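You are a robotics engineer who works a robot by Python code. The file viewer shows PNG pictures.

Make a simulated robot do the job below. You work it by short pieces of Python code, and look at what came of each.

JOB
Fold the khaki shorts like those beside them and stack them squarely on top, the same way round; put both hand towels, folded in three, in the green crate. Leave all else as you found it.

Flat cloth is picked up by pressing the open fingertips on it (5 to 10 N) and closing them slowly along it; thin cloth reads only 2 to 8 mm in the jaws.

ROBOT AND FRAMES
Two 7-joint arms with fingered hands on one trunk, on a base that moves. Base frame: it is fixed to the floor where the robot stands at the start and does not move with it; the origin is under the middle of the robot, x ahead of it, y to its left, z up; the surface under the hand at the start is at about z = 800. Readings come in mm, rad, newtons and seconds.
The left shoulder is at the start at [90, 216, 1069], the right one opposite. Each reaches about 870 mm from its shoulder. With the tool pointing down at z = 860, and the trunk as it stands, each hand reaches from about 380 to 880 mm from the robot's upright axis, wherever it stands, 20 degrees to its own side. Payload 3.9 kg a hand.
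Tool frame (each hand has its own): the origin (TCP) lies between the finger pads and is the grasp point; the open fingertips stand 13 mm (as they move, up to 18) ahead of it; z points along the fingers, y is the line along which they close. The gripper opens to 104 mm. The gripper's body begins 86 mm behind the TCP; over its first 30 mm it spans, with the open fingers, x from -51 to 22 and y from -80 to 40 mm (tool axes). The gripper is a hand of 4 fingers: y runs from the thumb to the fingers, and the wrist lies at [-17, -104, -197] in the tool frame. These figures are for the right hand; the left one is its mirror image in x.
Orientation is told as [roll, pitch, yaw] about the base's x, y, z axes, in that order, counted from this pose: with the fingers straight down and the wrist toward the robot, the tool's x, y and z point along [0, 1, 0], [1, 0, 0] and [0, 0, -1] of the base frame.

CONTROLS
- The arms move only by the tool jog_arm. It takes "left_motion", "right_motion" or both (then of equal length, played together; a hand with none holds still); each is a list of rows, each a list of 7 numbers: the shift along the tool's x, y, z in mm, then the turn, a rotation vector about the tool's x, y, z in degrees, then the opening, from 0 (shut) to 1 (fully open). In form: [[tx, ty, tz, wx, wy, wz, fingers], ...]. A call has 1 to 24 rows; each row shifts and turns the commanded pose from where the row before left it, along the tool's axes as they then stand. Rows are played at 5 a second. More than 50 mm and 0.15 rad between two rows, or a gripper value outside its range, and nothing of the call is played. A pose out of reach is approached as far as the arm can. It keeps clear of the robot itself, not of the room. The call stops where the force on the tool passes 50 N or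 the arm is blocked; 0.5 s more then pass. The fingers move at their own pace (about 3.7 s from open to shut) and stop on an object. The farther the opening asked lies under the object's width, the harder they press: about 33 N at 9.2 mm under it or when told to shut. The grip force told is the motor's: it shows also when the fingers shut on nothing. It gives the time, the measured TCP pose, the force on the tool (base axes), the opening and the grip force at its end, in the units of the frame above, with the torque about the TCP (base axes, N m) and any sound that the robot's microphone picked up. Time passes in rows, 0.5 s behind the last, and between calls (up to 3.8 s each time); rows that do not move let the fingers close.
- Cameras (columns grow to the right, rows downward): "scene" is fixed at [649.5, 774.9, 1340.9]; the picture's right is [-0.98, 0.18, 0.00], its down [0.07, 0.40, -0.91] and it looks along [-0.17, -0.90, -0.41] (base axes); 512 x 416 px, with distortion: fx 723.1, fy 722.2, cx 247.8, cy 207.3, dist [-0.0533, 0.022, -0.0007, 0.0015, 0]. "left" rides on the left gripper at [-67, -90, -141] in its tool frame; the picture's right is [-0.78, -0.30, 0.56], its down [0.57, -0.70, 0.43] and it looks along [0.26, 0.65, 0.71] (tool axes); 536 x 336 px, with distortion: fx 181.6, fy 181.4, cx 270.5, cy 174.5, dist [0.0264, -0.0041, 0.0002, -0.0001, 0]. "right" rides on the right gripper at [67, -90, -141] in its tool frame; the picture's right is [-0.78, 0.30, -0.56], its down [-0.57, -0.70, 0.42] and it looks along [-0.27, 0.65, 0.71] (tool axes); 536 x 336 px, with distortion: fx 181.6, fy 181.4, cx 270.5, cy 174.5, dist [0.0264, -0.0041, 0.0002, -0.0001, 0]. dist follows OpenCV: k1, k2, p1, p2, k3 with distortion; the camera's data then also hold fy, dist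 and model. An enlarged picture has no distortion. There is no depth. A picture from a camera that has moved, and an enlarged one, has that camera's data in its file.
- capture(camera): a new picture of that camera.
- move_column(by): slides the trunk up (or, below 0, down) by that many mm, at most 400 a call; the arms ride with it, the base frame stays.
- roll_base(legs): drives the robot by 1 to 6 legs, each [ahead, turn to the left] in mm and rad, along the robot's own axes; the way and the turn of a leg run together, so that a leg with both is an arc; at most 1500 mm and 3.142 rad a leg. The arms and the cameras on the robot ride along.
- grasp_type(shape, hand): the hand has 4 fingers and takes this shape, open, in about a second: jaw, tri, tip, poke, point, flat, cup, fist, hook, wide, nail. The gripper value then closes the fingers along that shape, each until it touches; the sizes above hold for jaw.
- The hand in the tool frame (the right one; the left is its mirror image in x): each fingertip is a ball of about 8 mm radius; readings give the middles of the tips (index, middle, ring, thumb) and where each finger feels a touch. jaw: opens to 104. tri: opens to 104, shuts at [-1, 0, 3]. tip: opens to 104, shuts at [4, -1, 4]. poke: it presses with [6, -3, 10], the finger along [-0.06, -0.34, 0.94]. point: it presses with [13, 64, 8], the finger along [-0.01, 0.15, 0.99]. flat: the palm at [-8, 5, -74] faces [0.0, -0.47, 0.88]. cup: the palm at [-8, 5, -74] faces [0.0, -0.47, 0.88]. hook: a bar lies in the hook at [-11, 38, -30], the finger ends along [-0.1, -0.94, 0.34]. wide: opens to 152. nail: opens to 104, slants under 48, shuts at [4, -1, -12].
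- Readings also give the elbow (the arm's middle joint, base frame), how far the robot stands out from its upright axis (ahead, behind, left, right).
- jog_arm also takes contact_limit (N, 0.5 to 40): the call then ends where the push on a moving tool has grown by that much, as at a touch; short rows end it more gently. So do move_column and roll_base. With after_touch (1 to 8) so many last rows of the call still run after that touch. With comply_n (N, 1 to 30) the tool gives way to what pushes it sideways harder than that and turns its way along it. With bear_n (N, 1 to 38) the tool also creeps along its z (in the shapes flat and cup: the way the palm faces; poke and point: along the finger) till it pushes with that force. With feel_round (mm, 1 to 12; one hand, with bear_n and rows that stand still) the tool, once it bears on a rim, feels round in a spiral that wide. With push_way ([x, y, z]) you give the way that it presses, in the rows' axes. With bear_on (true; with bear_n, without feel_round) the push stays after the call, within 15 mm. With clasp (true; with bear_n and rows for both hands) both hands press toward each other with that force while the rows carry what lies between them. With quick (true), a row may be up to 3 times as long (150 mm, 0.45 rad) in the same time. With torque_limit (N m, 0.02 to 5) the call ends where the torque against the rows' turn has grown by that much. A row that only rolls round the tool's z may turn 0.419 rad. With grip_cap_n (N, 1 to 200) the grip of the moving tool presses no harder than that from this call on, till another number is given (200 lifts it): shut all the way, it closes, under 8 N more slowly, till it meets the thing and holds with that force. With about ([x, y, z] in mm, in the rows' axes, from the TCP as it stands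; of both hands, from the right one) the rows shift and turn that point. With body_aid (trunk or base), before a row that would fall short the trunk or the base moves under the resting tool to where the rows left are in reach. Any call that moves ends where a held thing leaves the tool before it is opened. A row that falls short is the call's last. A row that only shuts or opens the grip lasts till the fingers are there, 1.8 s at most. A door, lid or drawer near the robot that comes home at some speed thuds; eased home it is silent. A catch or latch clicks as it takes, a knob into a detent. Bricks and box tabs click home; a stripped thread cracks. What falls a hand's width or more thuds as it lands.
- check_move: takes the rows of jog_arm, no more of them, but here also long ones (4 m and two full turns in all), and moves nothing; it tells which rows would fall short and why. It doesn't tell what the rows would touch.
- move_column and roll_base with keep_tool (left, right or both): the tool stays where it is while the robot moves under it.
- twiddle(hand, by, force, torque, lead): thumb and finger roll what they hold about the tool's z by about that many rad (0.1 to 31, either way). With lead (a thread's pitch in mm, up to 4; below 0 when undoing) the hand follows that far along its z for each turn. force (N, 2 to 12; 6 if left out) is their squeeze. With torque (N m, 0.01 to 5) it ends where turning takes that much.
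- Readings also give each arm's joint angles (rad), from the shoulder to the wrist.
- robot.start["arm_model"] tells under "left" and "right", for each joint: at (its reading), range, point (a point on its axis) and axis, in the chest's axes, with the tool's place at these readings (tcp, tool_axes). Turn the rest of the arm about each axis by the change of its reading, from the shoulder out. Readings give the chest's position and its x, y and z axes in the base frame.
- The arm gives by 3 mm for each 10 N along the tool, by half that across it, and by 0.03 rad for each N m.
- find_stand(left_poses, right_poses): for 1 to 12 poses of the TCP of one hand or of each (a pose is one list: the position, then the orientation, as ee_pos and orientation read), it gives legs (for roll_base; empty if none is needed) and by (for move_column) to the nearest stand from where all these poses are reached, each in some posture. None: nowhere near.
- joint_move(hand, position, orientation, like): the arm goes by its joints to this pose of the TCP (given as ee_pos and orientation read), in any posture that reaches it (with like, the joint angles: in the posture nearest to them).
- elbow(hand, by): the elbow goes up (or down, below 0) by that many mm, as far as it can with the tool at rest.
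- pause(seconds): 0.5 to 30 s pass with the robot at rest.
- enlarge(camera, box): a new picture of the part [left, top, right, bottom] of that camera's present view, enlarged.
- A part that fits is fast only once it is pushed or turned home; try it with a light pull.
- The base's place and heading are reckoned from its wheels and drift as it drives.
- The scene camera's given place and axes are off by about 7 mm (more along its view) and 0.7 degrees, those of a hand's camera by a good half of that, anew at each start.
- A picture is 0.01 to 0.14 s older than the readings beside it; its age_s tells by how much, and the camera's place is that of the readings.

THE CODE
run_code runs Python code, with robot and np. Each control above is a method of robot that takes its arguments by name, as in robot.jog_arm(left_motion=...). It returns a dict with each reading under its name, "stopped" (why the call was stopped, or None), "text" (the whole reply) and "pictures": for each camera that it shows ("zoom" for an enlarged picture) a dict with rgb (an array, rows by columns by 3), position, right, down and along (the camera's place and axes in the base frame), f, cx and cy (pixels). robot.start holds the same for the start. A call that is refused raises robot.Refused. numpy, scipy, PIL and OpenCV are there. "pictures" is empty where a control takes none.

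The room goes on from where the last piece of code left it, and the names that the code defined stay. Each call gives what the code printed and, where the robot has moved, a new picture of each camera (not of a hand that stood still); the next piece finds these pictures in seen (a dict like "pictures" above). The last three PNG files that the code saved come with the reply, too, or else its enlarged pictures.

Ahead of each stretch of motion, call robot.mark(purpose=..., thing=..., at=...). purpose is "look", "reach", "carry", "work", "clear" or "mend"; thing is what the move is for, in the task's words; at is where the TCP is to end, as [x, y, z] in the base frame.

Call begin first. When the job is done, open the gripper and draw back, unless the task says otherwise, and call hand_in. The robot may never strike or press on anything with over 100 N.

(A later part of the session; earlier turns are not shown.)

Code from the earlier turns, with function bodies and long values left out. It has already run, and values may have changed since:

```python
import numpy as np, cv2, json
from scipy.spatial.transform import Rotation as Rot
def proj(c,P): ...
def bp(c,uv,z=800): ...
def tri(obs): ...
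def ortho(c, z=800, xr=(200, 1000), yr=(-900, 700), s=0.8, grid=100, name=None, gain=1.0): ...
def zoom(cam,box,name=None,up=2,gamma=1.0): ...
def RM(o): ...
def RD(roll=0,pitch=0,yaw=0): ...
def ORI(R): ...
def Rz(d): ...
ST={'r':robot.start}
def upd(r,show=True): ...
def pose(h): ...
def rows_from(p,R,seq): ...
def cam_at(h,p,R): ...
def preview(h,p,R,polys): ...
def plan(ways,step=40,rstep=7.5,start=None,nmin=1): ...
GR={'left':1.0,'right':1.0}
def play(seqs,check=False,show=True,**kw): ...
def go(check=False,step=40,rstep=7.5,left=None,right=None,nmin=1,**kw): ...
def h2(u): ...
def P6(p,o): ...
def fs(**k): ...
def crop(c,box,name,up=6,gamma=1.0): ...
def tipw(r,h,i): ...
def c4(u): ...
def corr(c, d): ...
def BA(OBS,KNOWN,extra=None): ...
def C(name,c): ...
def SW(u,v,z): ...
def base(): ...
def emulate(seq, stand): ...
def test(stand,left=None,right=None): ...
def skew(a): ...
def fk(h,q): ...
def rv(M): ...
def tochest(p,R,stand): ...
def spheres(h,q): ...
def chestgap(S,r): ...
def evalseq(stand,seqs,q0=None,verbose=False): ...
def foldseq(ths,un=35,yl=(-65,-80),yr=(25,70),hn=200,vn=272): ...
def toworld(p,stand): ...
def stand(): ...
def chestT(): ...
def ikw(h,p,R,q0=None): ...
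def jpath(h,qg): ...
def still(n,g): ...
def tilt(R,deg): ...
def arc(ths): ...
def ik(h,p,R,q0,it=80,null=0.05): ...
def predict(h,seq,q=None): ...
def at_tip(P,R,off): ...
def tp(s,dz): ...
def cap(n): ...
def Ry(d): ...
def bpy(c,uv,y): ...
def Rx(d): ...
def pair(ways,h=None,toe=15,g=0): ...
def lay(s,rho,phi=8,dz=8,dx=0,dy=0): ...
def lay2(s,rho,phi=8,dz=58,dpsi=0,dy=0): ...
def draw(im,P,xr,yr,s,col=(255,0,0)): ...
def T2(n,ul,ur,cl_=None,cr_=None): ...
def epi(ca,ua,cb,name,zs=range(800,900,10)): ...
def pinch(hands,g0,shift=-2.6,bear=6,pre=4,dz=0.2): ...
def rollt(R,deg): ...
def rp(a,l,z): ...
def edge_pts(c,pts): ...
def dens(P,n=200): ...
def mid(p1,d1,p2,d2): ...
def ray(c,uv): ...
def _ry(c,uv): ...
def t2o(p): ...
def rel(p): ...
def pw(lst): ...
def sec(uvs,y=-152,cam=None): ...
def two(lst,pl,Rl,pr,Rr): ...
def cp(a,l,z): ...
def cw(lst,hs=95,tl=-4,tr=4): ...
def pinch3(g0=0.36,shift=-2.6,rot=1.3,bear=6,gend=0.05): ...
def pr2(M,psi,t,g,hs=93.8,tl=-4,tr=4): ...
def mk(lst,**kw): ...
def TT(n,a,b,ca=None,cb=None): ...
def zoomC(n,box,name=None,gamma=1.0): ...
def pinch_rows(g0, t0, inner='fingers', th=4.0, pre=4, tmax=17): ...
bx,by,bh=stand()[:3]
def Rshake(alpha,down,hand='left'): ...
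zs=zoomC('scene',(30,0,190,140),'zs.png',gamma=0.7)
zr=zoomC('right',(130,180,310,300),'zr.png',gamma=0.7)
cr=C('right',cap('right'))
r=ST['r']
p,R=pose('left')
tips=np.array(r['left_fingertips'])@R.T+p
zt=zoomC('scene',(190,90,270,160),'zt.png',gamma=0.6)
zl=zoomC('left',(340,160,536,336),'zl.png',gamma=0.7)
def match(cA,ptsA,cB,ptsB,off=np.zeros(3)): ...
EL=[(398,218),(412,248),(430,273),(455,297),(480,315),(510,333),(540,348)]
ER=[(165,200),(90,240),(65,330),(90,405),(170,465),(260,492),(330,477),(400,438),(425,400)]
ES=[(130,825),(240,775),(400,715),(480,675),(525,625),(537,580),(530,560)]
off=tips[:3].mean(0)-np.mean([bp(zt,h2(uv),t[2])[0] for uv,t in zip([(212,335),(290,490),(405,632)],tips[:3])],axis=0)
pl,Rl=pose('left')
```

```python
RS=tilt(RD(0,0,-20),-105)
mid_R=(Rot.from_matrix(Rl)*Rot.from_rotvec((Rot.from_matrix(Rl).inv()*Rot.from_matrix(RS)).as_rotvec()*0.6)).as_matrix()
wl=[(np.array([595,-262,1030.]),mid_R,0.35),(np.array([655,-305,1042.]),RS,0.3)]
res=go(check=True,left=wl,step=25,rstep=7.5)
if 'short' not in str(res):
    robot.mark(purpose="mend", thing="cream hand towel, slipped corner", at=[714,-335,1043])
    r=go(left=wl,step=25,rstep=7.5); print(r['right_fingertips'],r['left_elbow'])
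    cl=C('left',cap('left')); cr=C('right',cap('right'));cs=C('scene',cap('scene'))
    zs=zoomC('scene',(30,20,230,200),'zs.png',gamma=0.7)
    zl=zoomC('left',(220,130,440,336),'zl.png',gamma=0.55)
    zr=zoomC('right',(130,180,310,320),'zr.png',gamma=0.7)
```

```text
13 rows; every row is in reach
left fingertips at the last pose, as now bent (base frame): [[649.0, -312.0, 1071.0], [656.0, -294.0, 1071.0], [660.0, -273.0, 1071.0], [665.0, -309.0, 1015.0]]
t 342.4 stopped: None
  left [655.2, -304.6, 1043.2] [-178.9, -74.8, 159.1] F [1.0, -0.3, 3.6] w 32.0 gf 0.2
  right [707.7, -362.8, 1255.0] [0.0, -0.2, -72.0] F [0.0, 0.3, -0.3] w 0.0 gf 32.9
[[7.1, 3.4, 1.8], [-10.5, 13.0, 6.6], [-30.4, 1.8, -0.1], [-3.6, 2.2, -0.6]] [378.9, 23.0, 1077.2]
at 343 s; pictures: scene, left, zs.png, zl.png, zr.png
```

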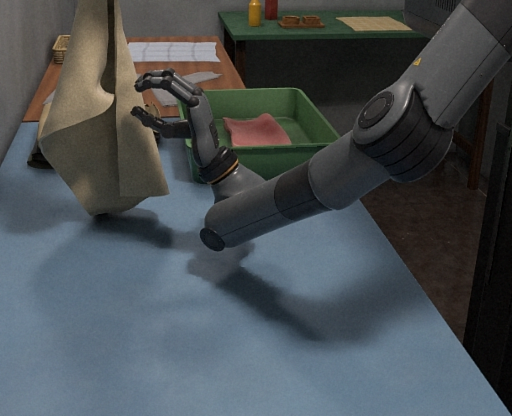

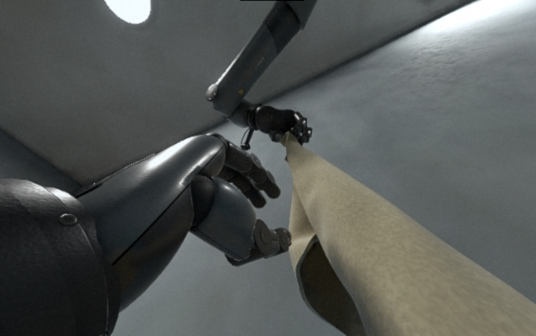

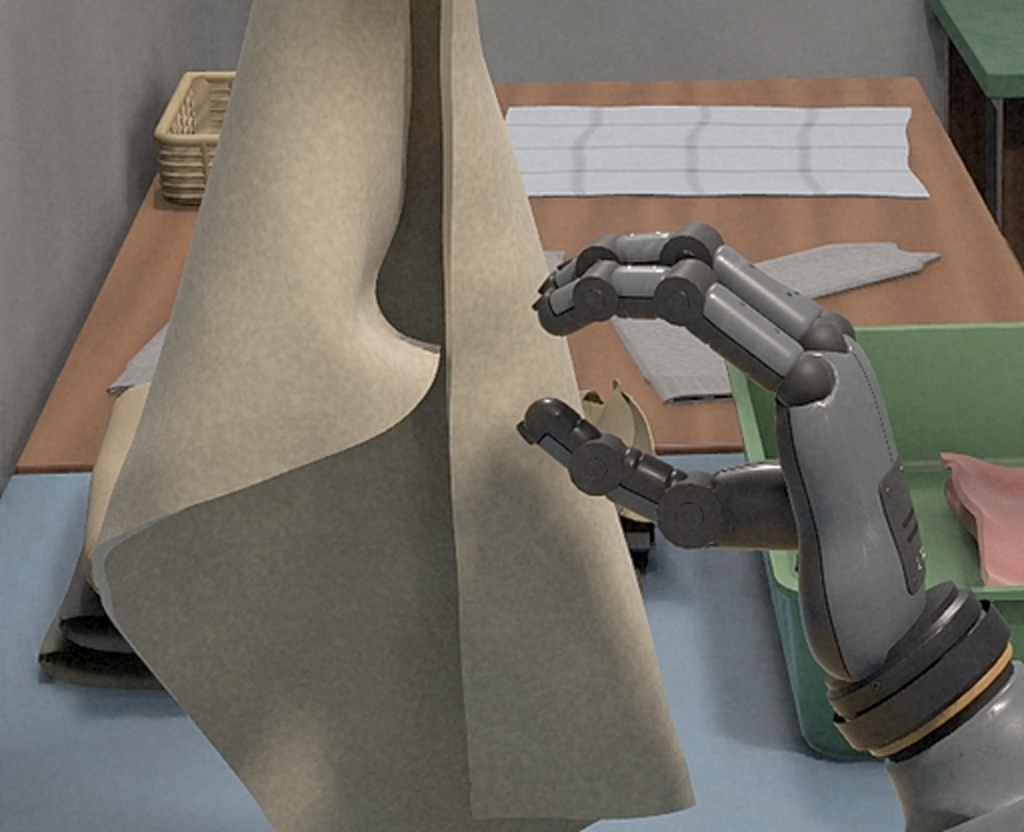

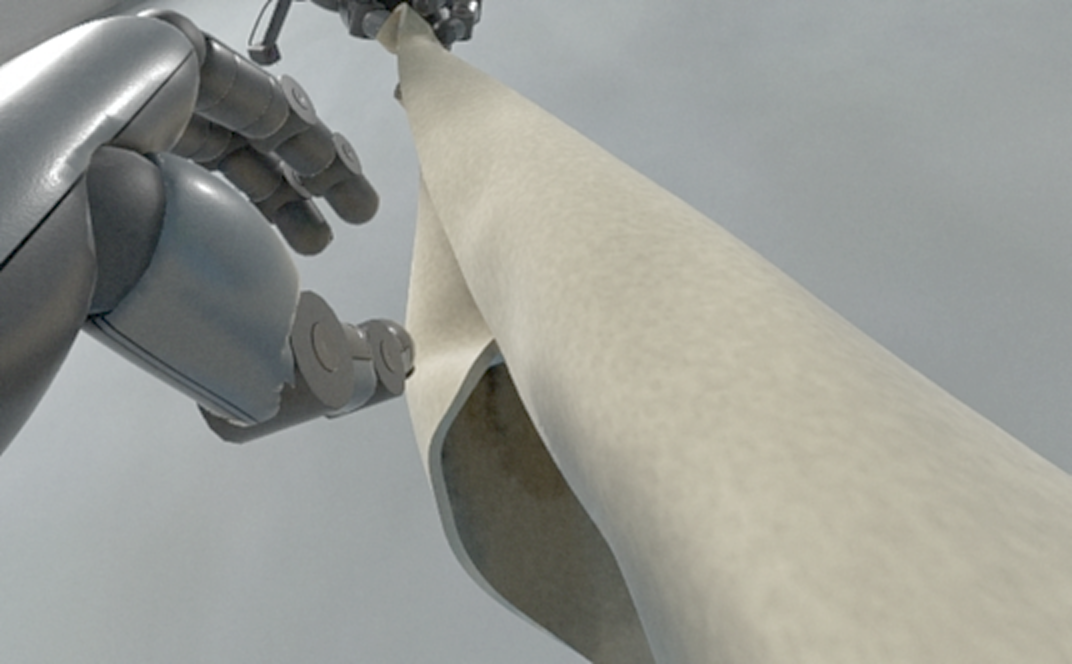

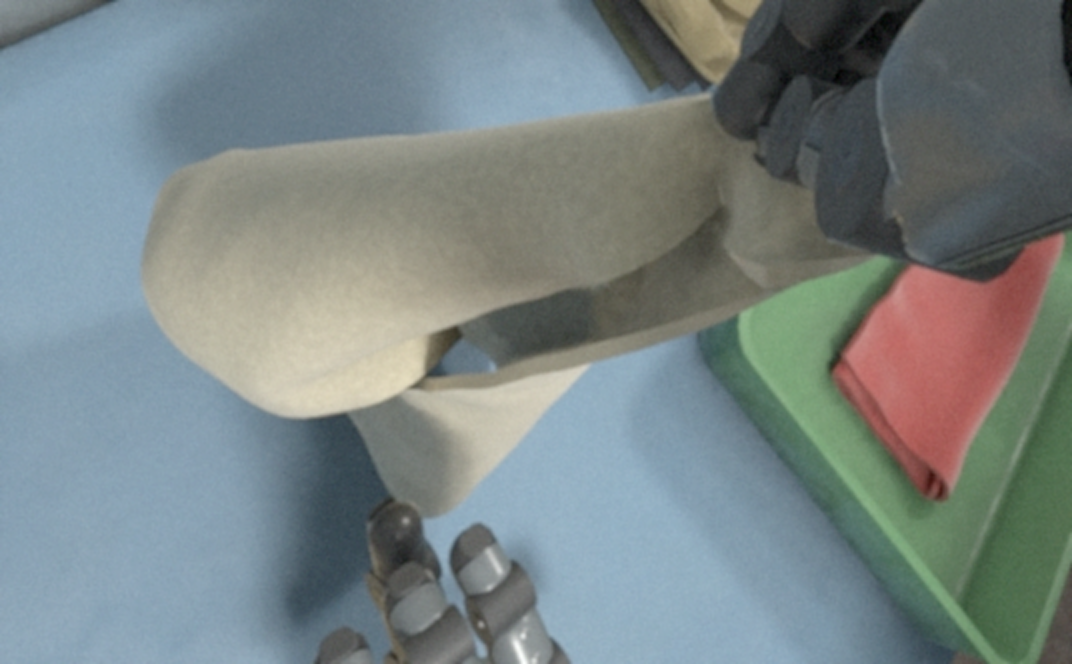

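```python
r=go(left=[(np.array([685,-316,1036.]),RS,0.32),(np.array([711,-325,1037.]),RS,0.32)],step=10)
p,R=pose('left'); print((np.array(r['left_fingertips'])@R.T+p).round(0))
cl=C('left',cap('left')); cr=C('right',cap('right'));cs=C('scene',cap('scene'))
zs=zoomC('scene',(50,45,190,160),'zs.png',gamma=0.7)
zl=zoomC('left',(230,150,380,290),'zl.png',gamma=0.55)
zr=zoomC('right',(130,190,270,310),'zr.png',gamma=0.7)
```

```text
t 344.9 stopped: None
  left [711.9, -325.8, 1036.8] [179.5, -74.9, 160.7] F [0.7, -0.2, 3.5] w 32.4 gf 0.2
  right [708.4, -363.2, 1254.5] [-0.1, -0.2, -72.0] F [0.1, 0.5, -0.7] w 0.0 gf 33.1
[[ 707. -334. 1061.]
 [ 713. -314. 1061.]
 [ 717. -294. 1061.]
 [ 721. -329. 1014.]]
at 346 s; pictures: scene, left, zs.png, zl.png, zr.png
```

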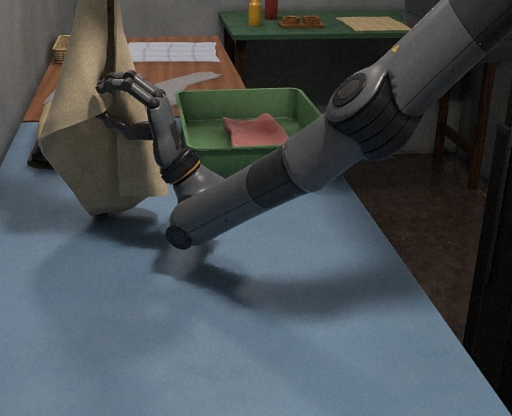

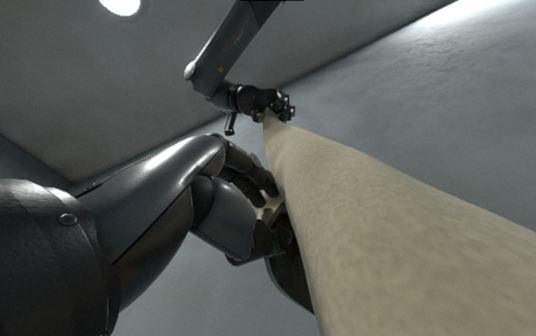

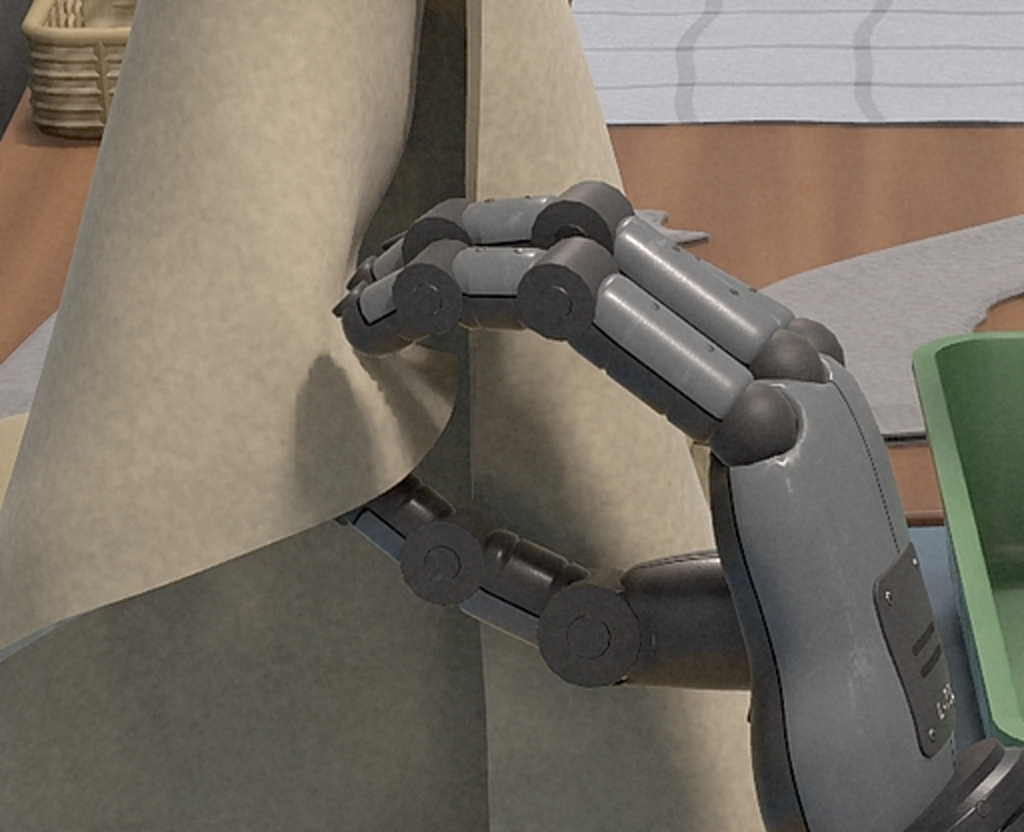

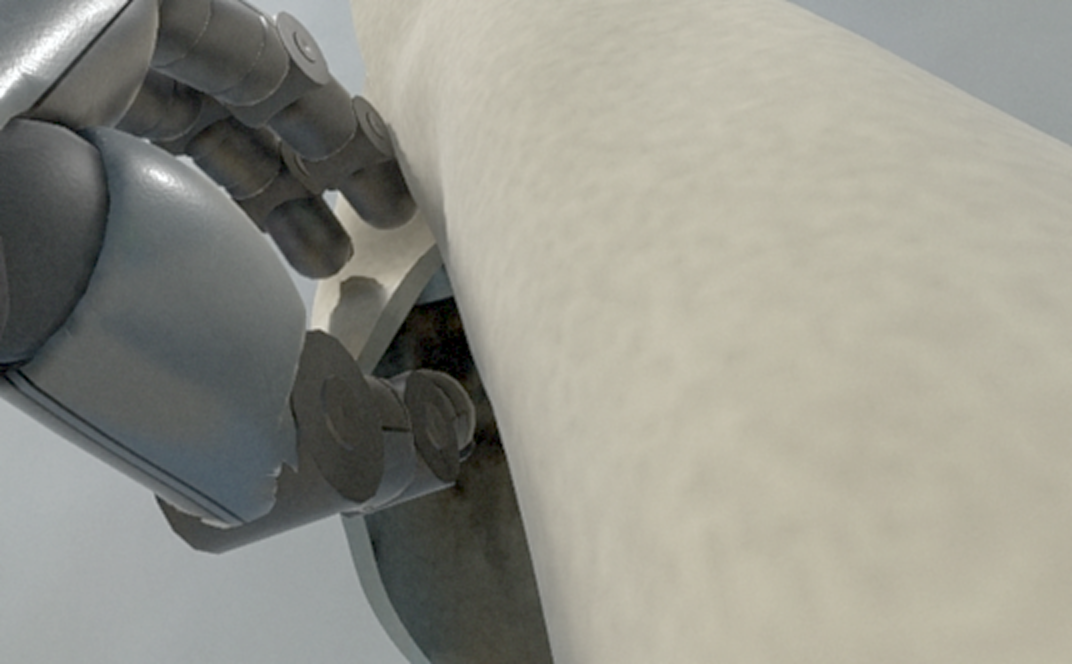

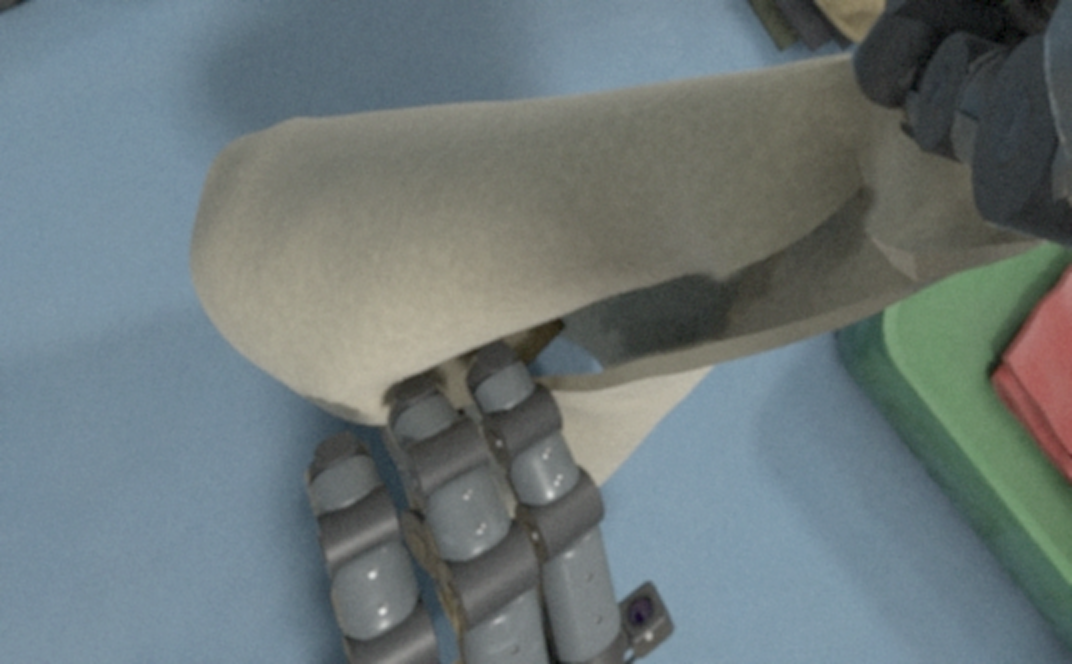

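```python
rows=[[0,1.7,0.9,0,0,0,g] for g in (0.27,0.22,0.17,0.12,0.07,0.02)]+[[0,0,0,0,0,0,0]]*3
r=robot.jog_arm(left_motion=rows); upd(r); GR['left']=0.0; print(r['left_fingertips'],r['right_fingertips'])
cl=C('left',cap('left')); cr=C('right',cap('right'));cs=C('scene',cap('scene'))
zs=zoomC('scene',(50,45,190,160),'zs.png',gamma=0.7)
zl=zoomC('left',(230,150,350,270),'zl.png',gamma=0.55)
zr=zoomC('right',(130,190,270,310),'zr.png',gamma=0.7)
```

```text
t 348.6 stopped: None
  left [714.2, -326.5, 1047.8] [179.5, -74.9, 160.6] F [0.7, -0.3, 3.1] w 0.0 gf 33.1
  right [708.2, -362.9, 1254.6] [-0.1, -0.2, -72.0] F [-0.1, 0.5, -0.8] w 0.0 gf 32.9
[[-6.7, 8.0, 4.0], [11.2, 5.8, 3.1], [28.5, 0.7, 1.0], [-0.3, -9.1, 2.4]] [[7.1, 3.4, 1.8], [-10.5, 13.0, 6.6], [-30.4, 1.8, -0.1], [-3.6, 2.2, -0.6]]
at 349 s; pictures: scene, left, zs.png, zl.png, zr.png
```

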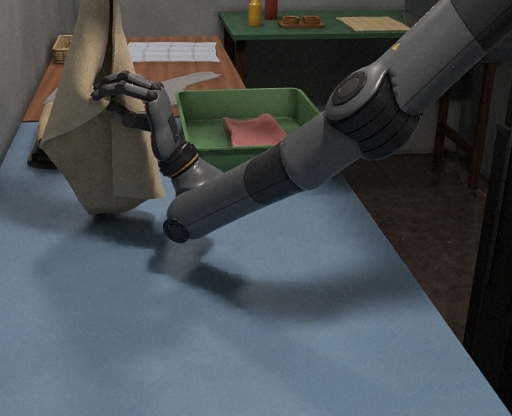

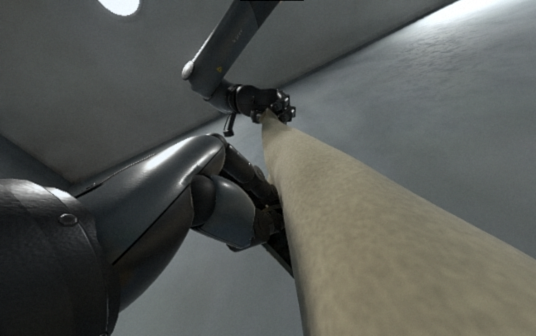

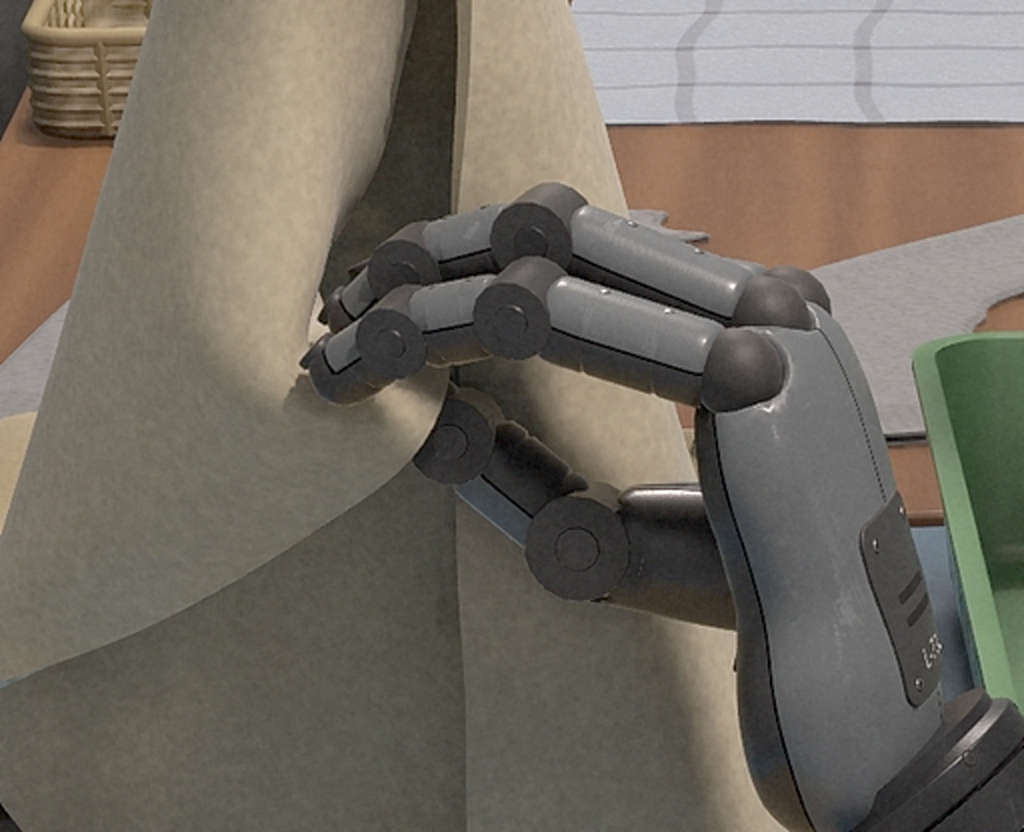

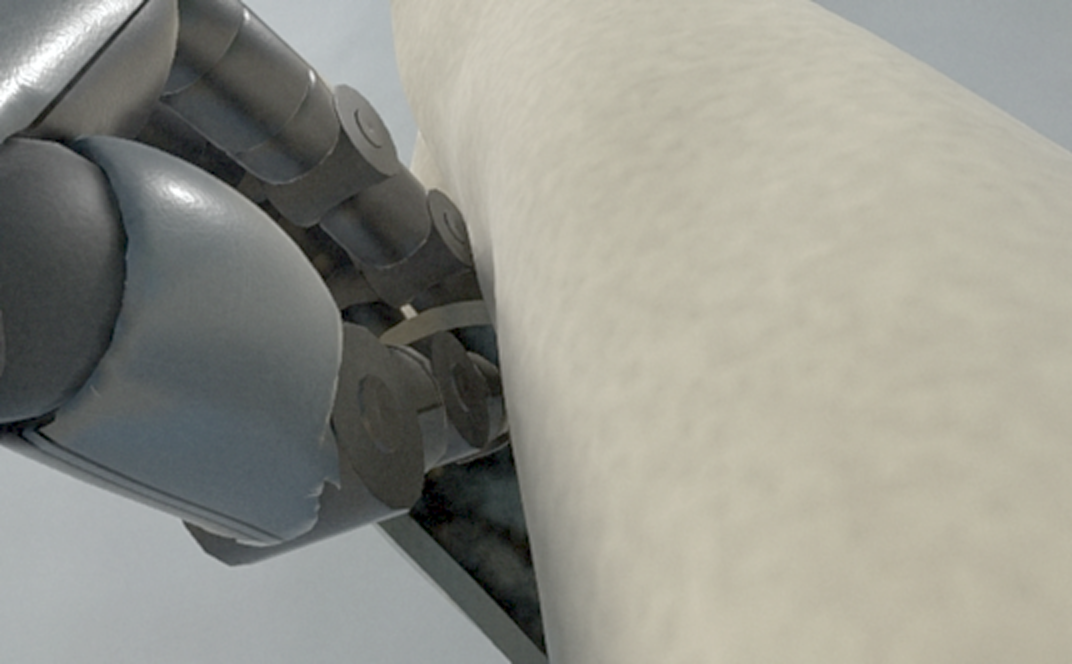

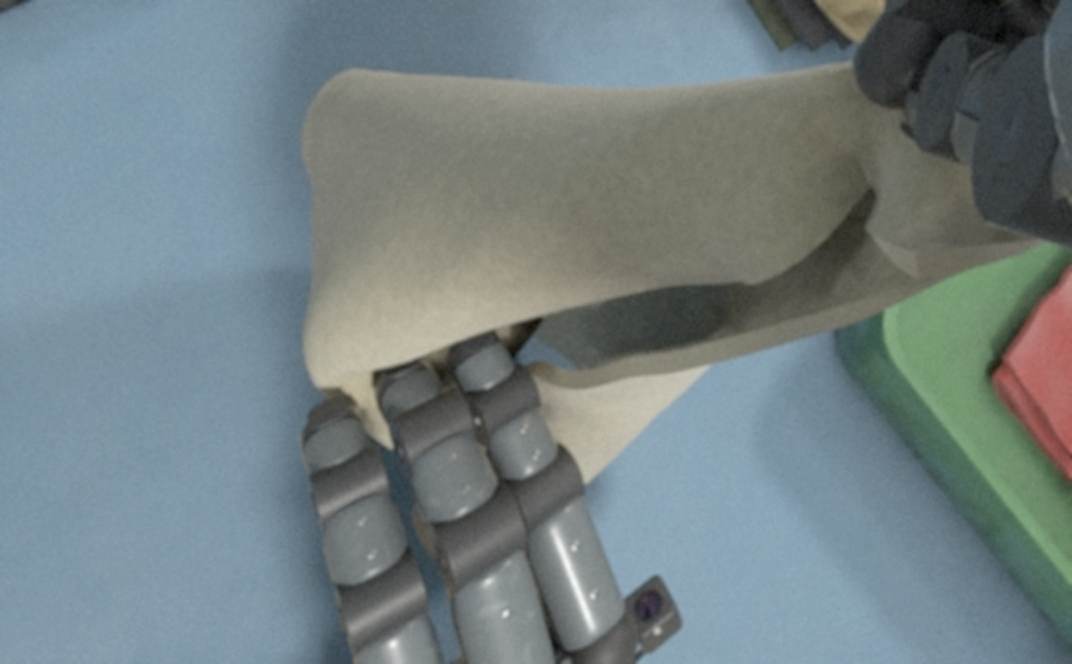

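```python
def Rax(ax,deg): return Rot.from_rotvec(np.array(ax,float)/np.linalg.norm(ax)*np.radians(deg)).as_matrix()
def RLc(phi,roll=30,toe=12,psi=None):
    psi=bh if psi is None else psi
    return Rax([0,0,1],psi)@Rax([0,1,0],-phi)@Rax([1,0,0],-roll)@RD(0,0,-toe)
def RRc(phi,roll=0,toe=12,psi=None):
    psi=bh if psi is None else psi
    return Rax([0,0,1],psi)@Rax([0,1,0],-phi)@Rax([1,0,0],roll)@RD(0,0,toe)
print(RLc(30).round(2))
def slerp(R0,R1,t): return (Rot.from_matrix(R0)*Rot.from_rotvec((Rot.from_matrix(R0).inv()*Rot.from_matrix(R1)).as_rotvec()*t)).as_matrix()
pl,Rl=pose('left'); pr,Rr=pose('right')
RLf=RLc(30); RRf=RRc(15)
wl=[(np.array([728,-290,1064.]),slerp(Rl,RLf,0.15),0),(np.array([735,-228,1113.]),slerp(Rl,RLf,0.45),0),(np.array([725,-182,1180.]),slerp(Rl,RLf,0.75),0),(rp(620,117,1247),RLf,0)]
wr=[(pr,slerp(Rr,RRf,0.15),0),(pr+[0,0,-2],slerp(Rr,RRf,0.45),0),(pr+[0,0,-4],slerp(Rr,RRf,0.75),0),(rp(620,-85,1247),RRf,0)]
print([np.linalg.norm(a[0]-b[0]).round(0) for a,b in zip(wl,wr)])
res=go(check=True,left=wl,right=wr,step=20,rstep=6)
if 'short' not in str(res):
    robot.mark(purpose="carry", thing="cream hand towel", at=rp(620,16,1247).round().tolist())
    r=go(left=wl,right=wr,step=20,rstep=6); print(r['left_fingertips'],r['right_fingertips'])
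    cl=C('left',cap('left')); cr=C('right',cap('right'));cs=C('scene',cap('scene'))
    zl=zoomC('left',(220,0,536,300),'zl.png',gamma=0.7)
    zr=zoomC('right',(0,0,320,300),'zr.png',gamma=0.7)
```

```text
[[ 0.47  0.78  0.4 ]
 [ 0.82 -0.22 -0.52]
 [-0.32  0.58 -0.75]]
[np.float64(205.0), np.float64(196.0), np.float64(195.0), np.float64(202.0)]
14 rows; every row is in reach
left fingertips at the last pose, as now bent (base frame): [[724.0, -172.0, 1249.0], [731.0, -156.0, 1244.0], [734.0, -138.0, 1238.0], [713.0, -161.0, 1239.0]]
right fingertips at the last pose, as now bent (base frame): [[711.0, -356.0, 1245.0], [724.0, -372.0, 1245.0], [714.0, -393.0, 1249.0], [710.0, -366.0, 1249.0]]
t 353.3 stopped: None
  left [719.9, -162.5, 1247.2] [-23.1, -35.4, -15.9] F [0.7, -0.5, 0.3] w 0.0 gf 33.0
  right [708.4, -363.6, 1247.0] [-3.3, -14.7, 8.8] F [-0.1, 0.4, 0.1] w 0.0 gf 33.1
[[-6.6, 3.4, 5.8], [10.1, 5.7, 3.4], [28.8, 0.2, -0.1], [-0.1, -11.2, 3.2]] [[6.9, 2.9, 2.4], [-10.5, 13.0, 6.6], [-30.4, 1.8, -0.1], [-2.5, 2.8, -0.8]]
at 354 s; pictures: scene, right, left, zl.png, zr.png
```

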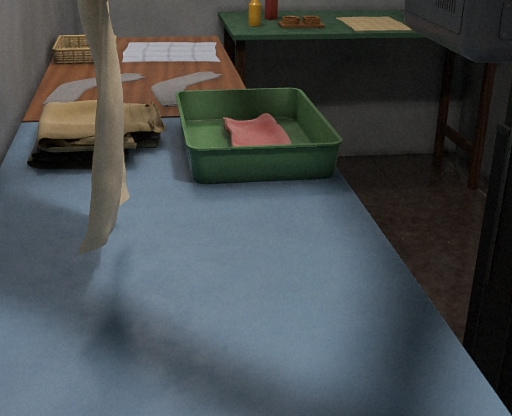

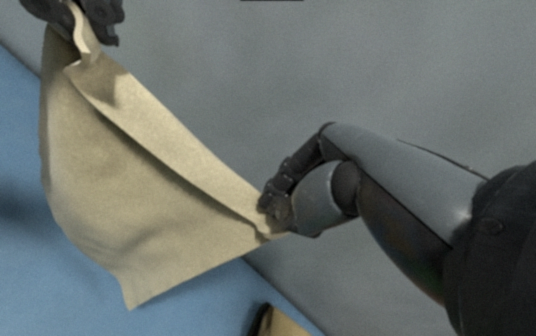

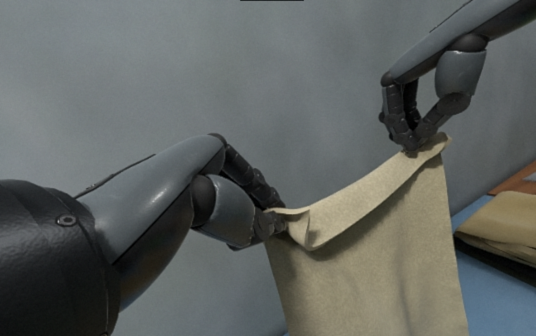

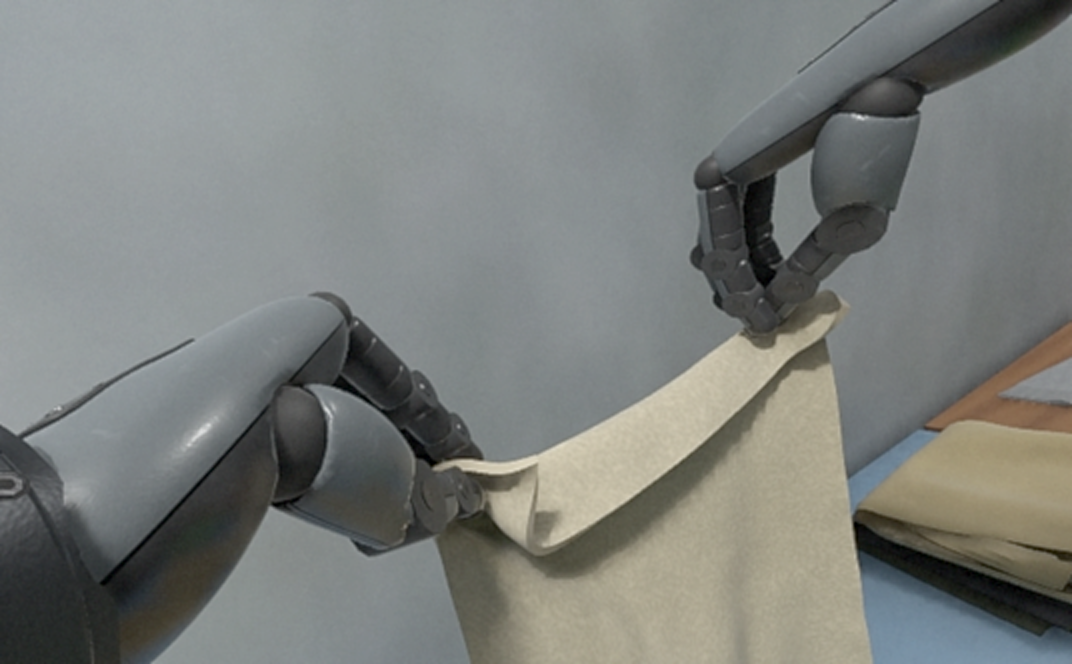

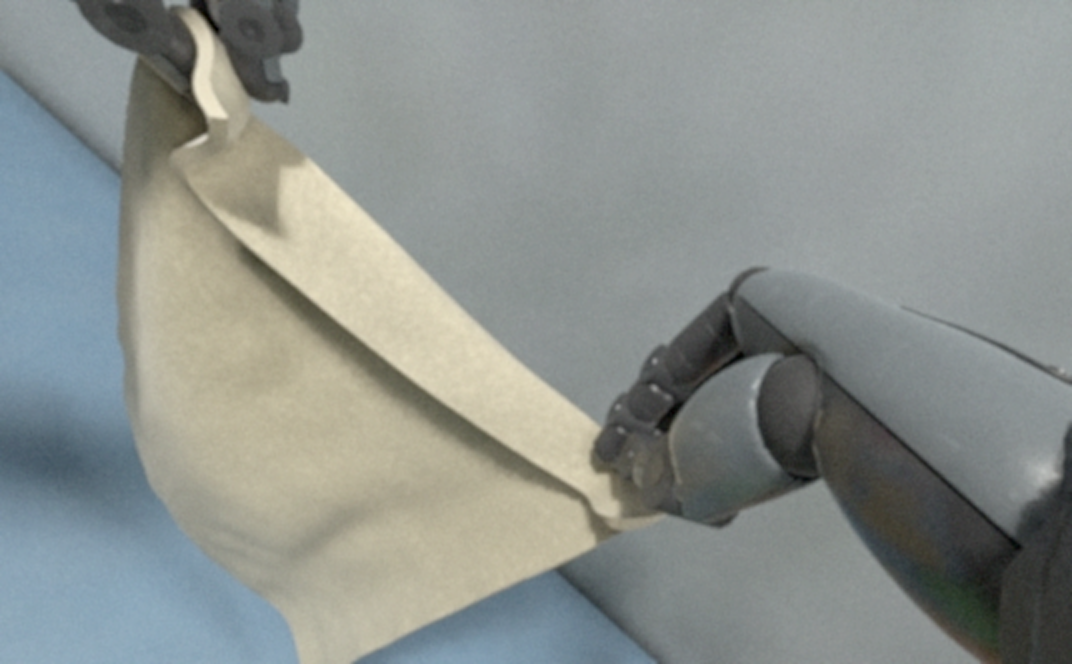

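```python
def cpair(lst,c=16,hs=101,roll=30):
    return dict(left=[(rp(a,c+hs,z),RLc(fl,roll),g) for a,z,fl,fr,g in lst],right=[(rp(a,c-hs,z),RRc(fr),g) for a,z,fl,fr,g in lst])
w=cpair([(680,1240,30,17,0),(735,1214,30,18,0),(716,1183,30,18,0),(658,1146,30,20,0),(598,1100,28,22,0),(533,1044,26,24,0),(478,990,24,24,0),(430,940,22,22,0)])
res=go(check=True,**w,step=23)
if 'short' not in str(res):
    robot.mark(purpose="carry", thing="cream hand towel", at=rp(430,16,940).round().tolist())
    r=go(**w,step=23); print(r['left_fingertips'],r['right_fingertips'])
    cl=C('left',cap('left')); cr=C('right',cap('right'));cs=C('scene',cap('scene'))
    zs=zoomC('scene',(20,110,310,345),'zs.png',gamma=0.8)
    o=ortho(cl,804,(500,900),(-470,-70),2,50,'ol.png',1.0);o=ortho(cr,804,(500,900),(-470,-70),2,50,'or.png',1.0)
```

```text
24 rows; every row is in reach
left fingertips at the last pose, as now bent (base frame): [[532.0, -159.0, 940.0], [540.0, -143.0, 936.0], [543.0, -126.0, 930.0], [521.0, -149.0, 932.0]]
right fingertips at the last pose, as now bent (base frame): [[521.0, -346.0, 938.0], [534.0, -362.0, 941.0], [524.0, -382.0, 944.0], [521.0, -355.0, 943.0]]
t 360.3 stopped: None
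  left [530.4, -150.2, 940.3] [-24.8, -27.8, -15.1] F [0.9, -0.6, 0.1] w 0.0 gf 33.4
  right [518.5, -352.9, 940.4] [-4.9, -21.3, 9.9] F [0.2, 0.5, -0.1] w 0.0 gf 33.5
[[-7.2, 3.5, 4.1], [11.1, 6.2, 2.6], [28.8, 0.2, -0.1], [1.3, -10.7, 2.6]] [[6.8, 2.9, 2.2], [-10.5, 13.0, 6.6], [-30.4, 1.8, -0.1], [-2.5, 2.8, -0.8]]
at 360 s; pictures: scene, right, left, zs.png, ol.png, or.png
```

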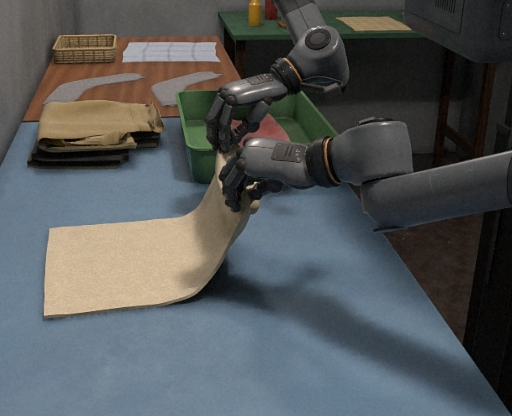

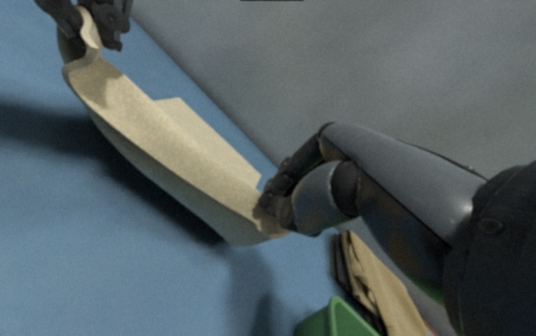

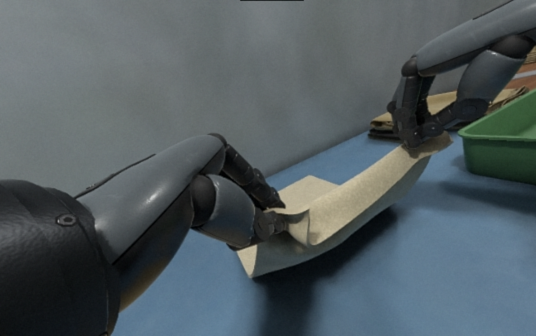

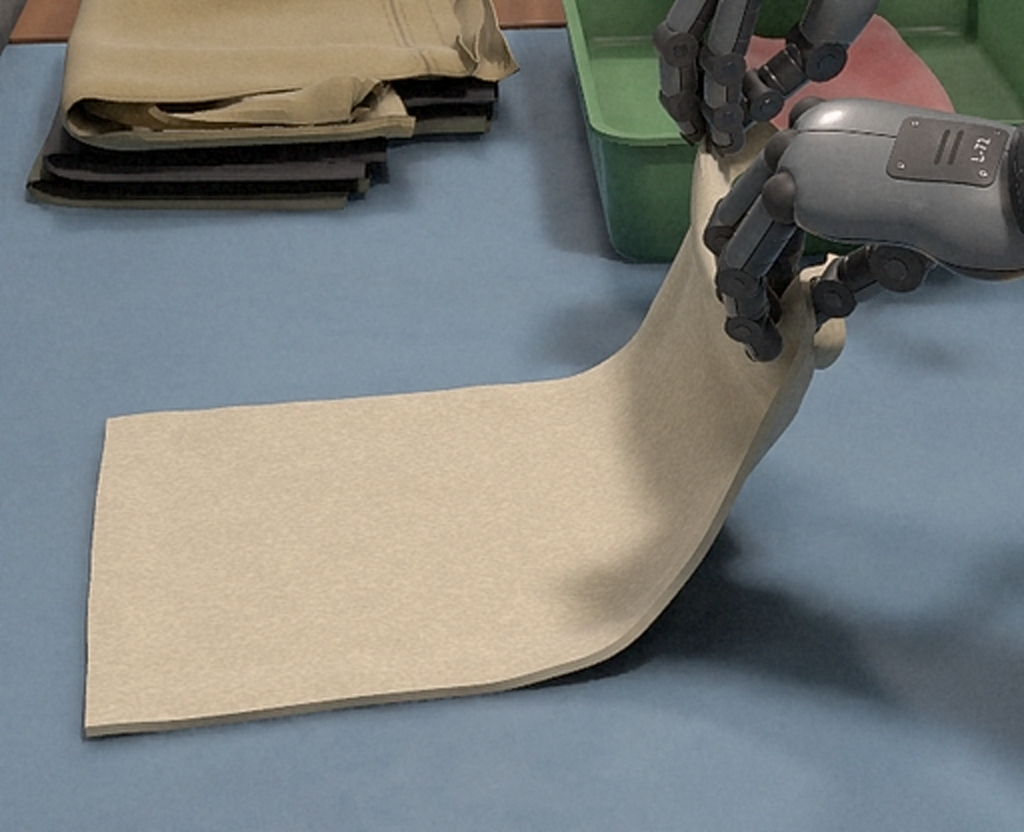

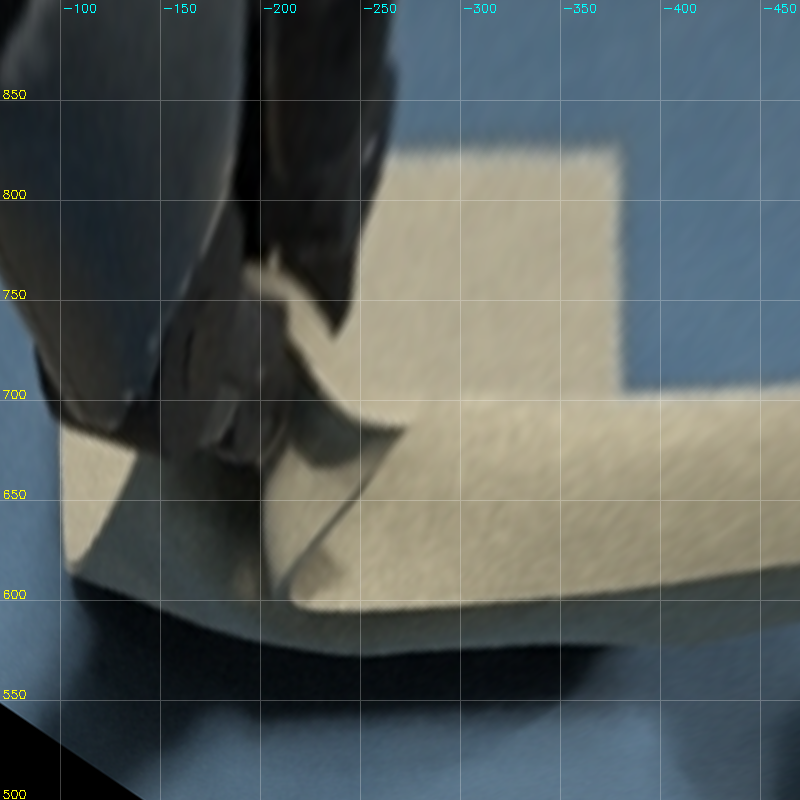

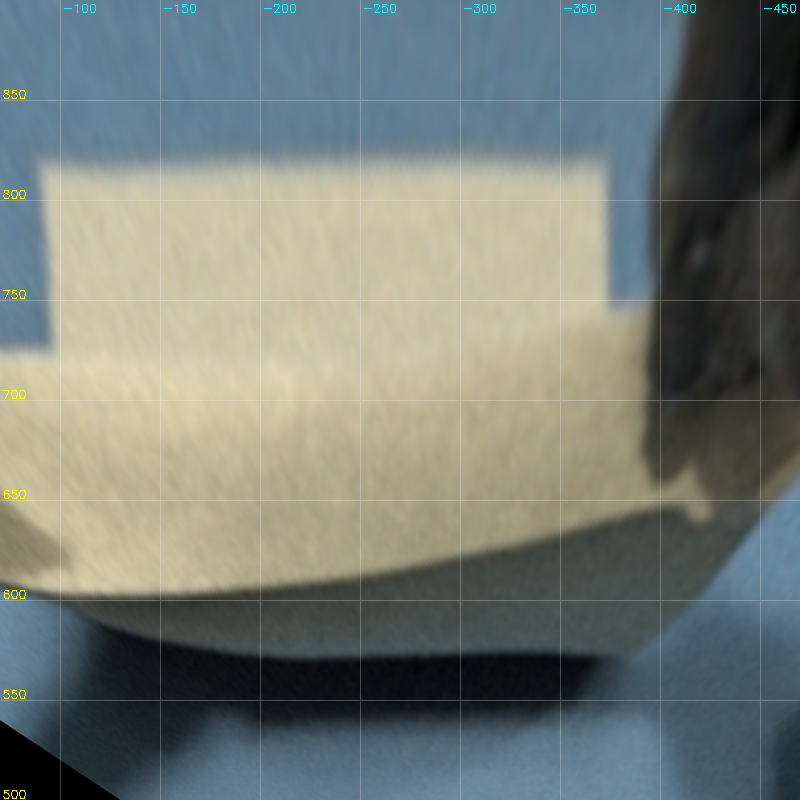

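```python
a=bp(zs,h2((85,727)),804)[0]; b=bp(zs,h2((107,419)),804)[0]; print(a,b,np.linalg.norm(a-b))
print(bp(zs,[h2(u) for u in [(300,705),(490,683),(330,402),(540,381)]],804))
def t2o(p): return np.array(p)+np.array([49,4,0])
pts=sec([(85,731),(300,710),(490,688),(560,672),(620,648),(660,600),(710,530),(750,460),(790,390),(812,330),(812,280),(832,258)],y=-112,cam=zs)
r=ST['r']
for h in ('left','right'):
    p,R=pose(h); print(h,(np.array(r[h+'_fingertips'])@R.T+p).round(0).tolist())
zl=zoomC('left',(220,110,480,300),'zl.png',gamma=0.7)
zr=zoomC('right',(30,0,320,270),'zr.png',gamma=0.7)
zs2=zoomC('scene',(180,130,300,240),'zs2.png',gamma=0.7)
```

```text
[765.2 -97.7 804. ] [ 775.5 -373.9  804. ] 276.3919861356331
[[ 683.5  -99.5  804. ]
 [ 609.  -103.1  804. ]
 [ 669.3 -375.1  804. ]
 [ 565.8 -382.1  804. ]]
[[816.0, 793.0], [733.0, 794.0], [658.0, 796.0], [629.0, 801.0], [605.0, 809.0], [588.0, 830.0], [568.0, 860.0], [551.0, 890.0], [535.0, 919.0], [527.0, 944.0], [527.0, 965.0], [519.0, 974.0]]
[ 83. 159. 187. 213. 240. 276. 310. 344. 370. 391. 403.]
left [[532.0, -159.0, 941.0], [541.0, -144.0, 937.0], [543.0, -126.0, 930.0], [523.0, -148.0, 933.0]]
right [[521.0, -346.0, 939.0], [534.0, -361.0, 940.0], [524.0, -383.0, 944.0], [521.0, -355.0, 942.0]]
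at 360 s; pictures: zl.png, zr.png, zs2.png
```

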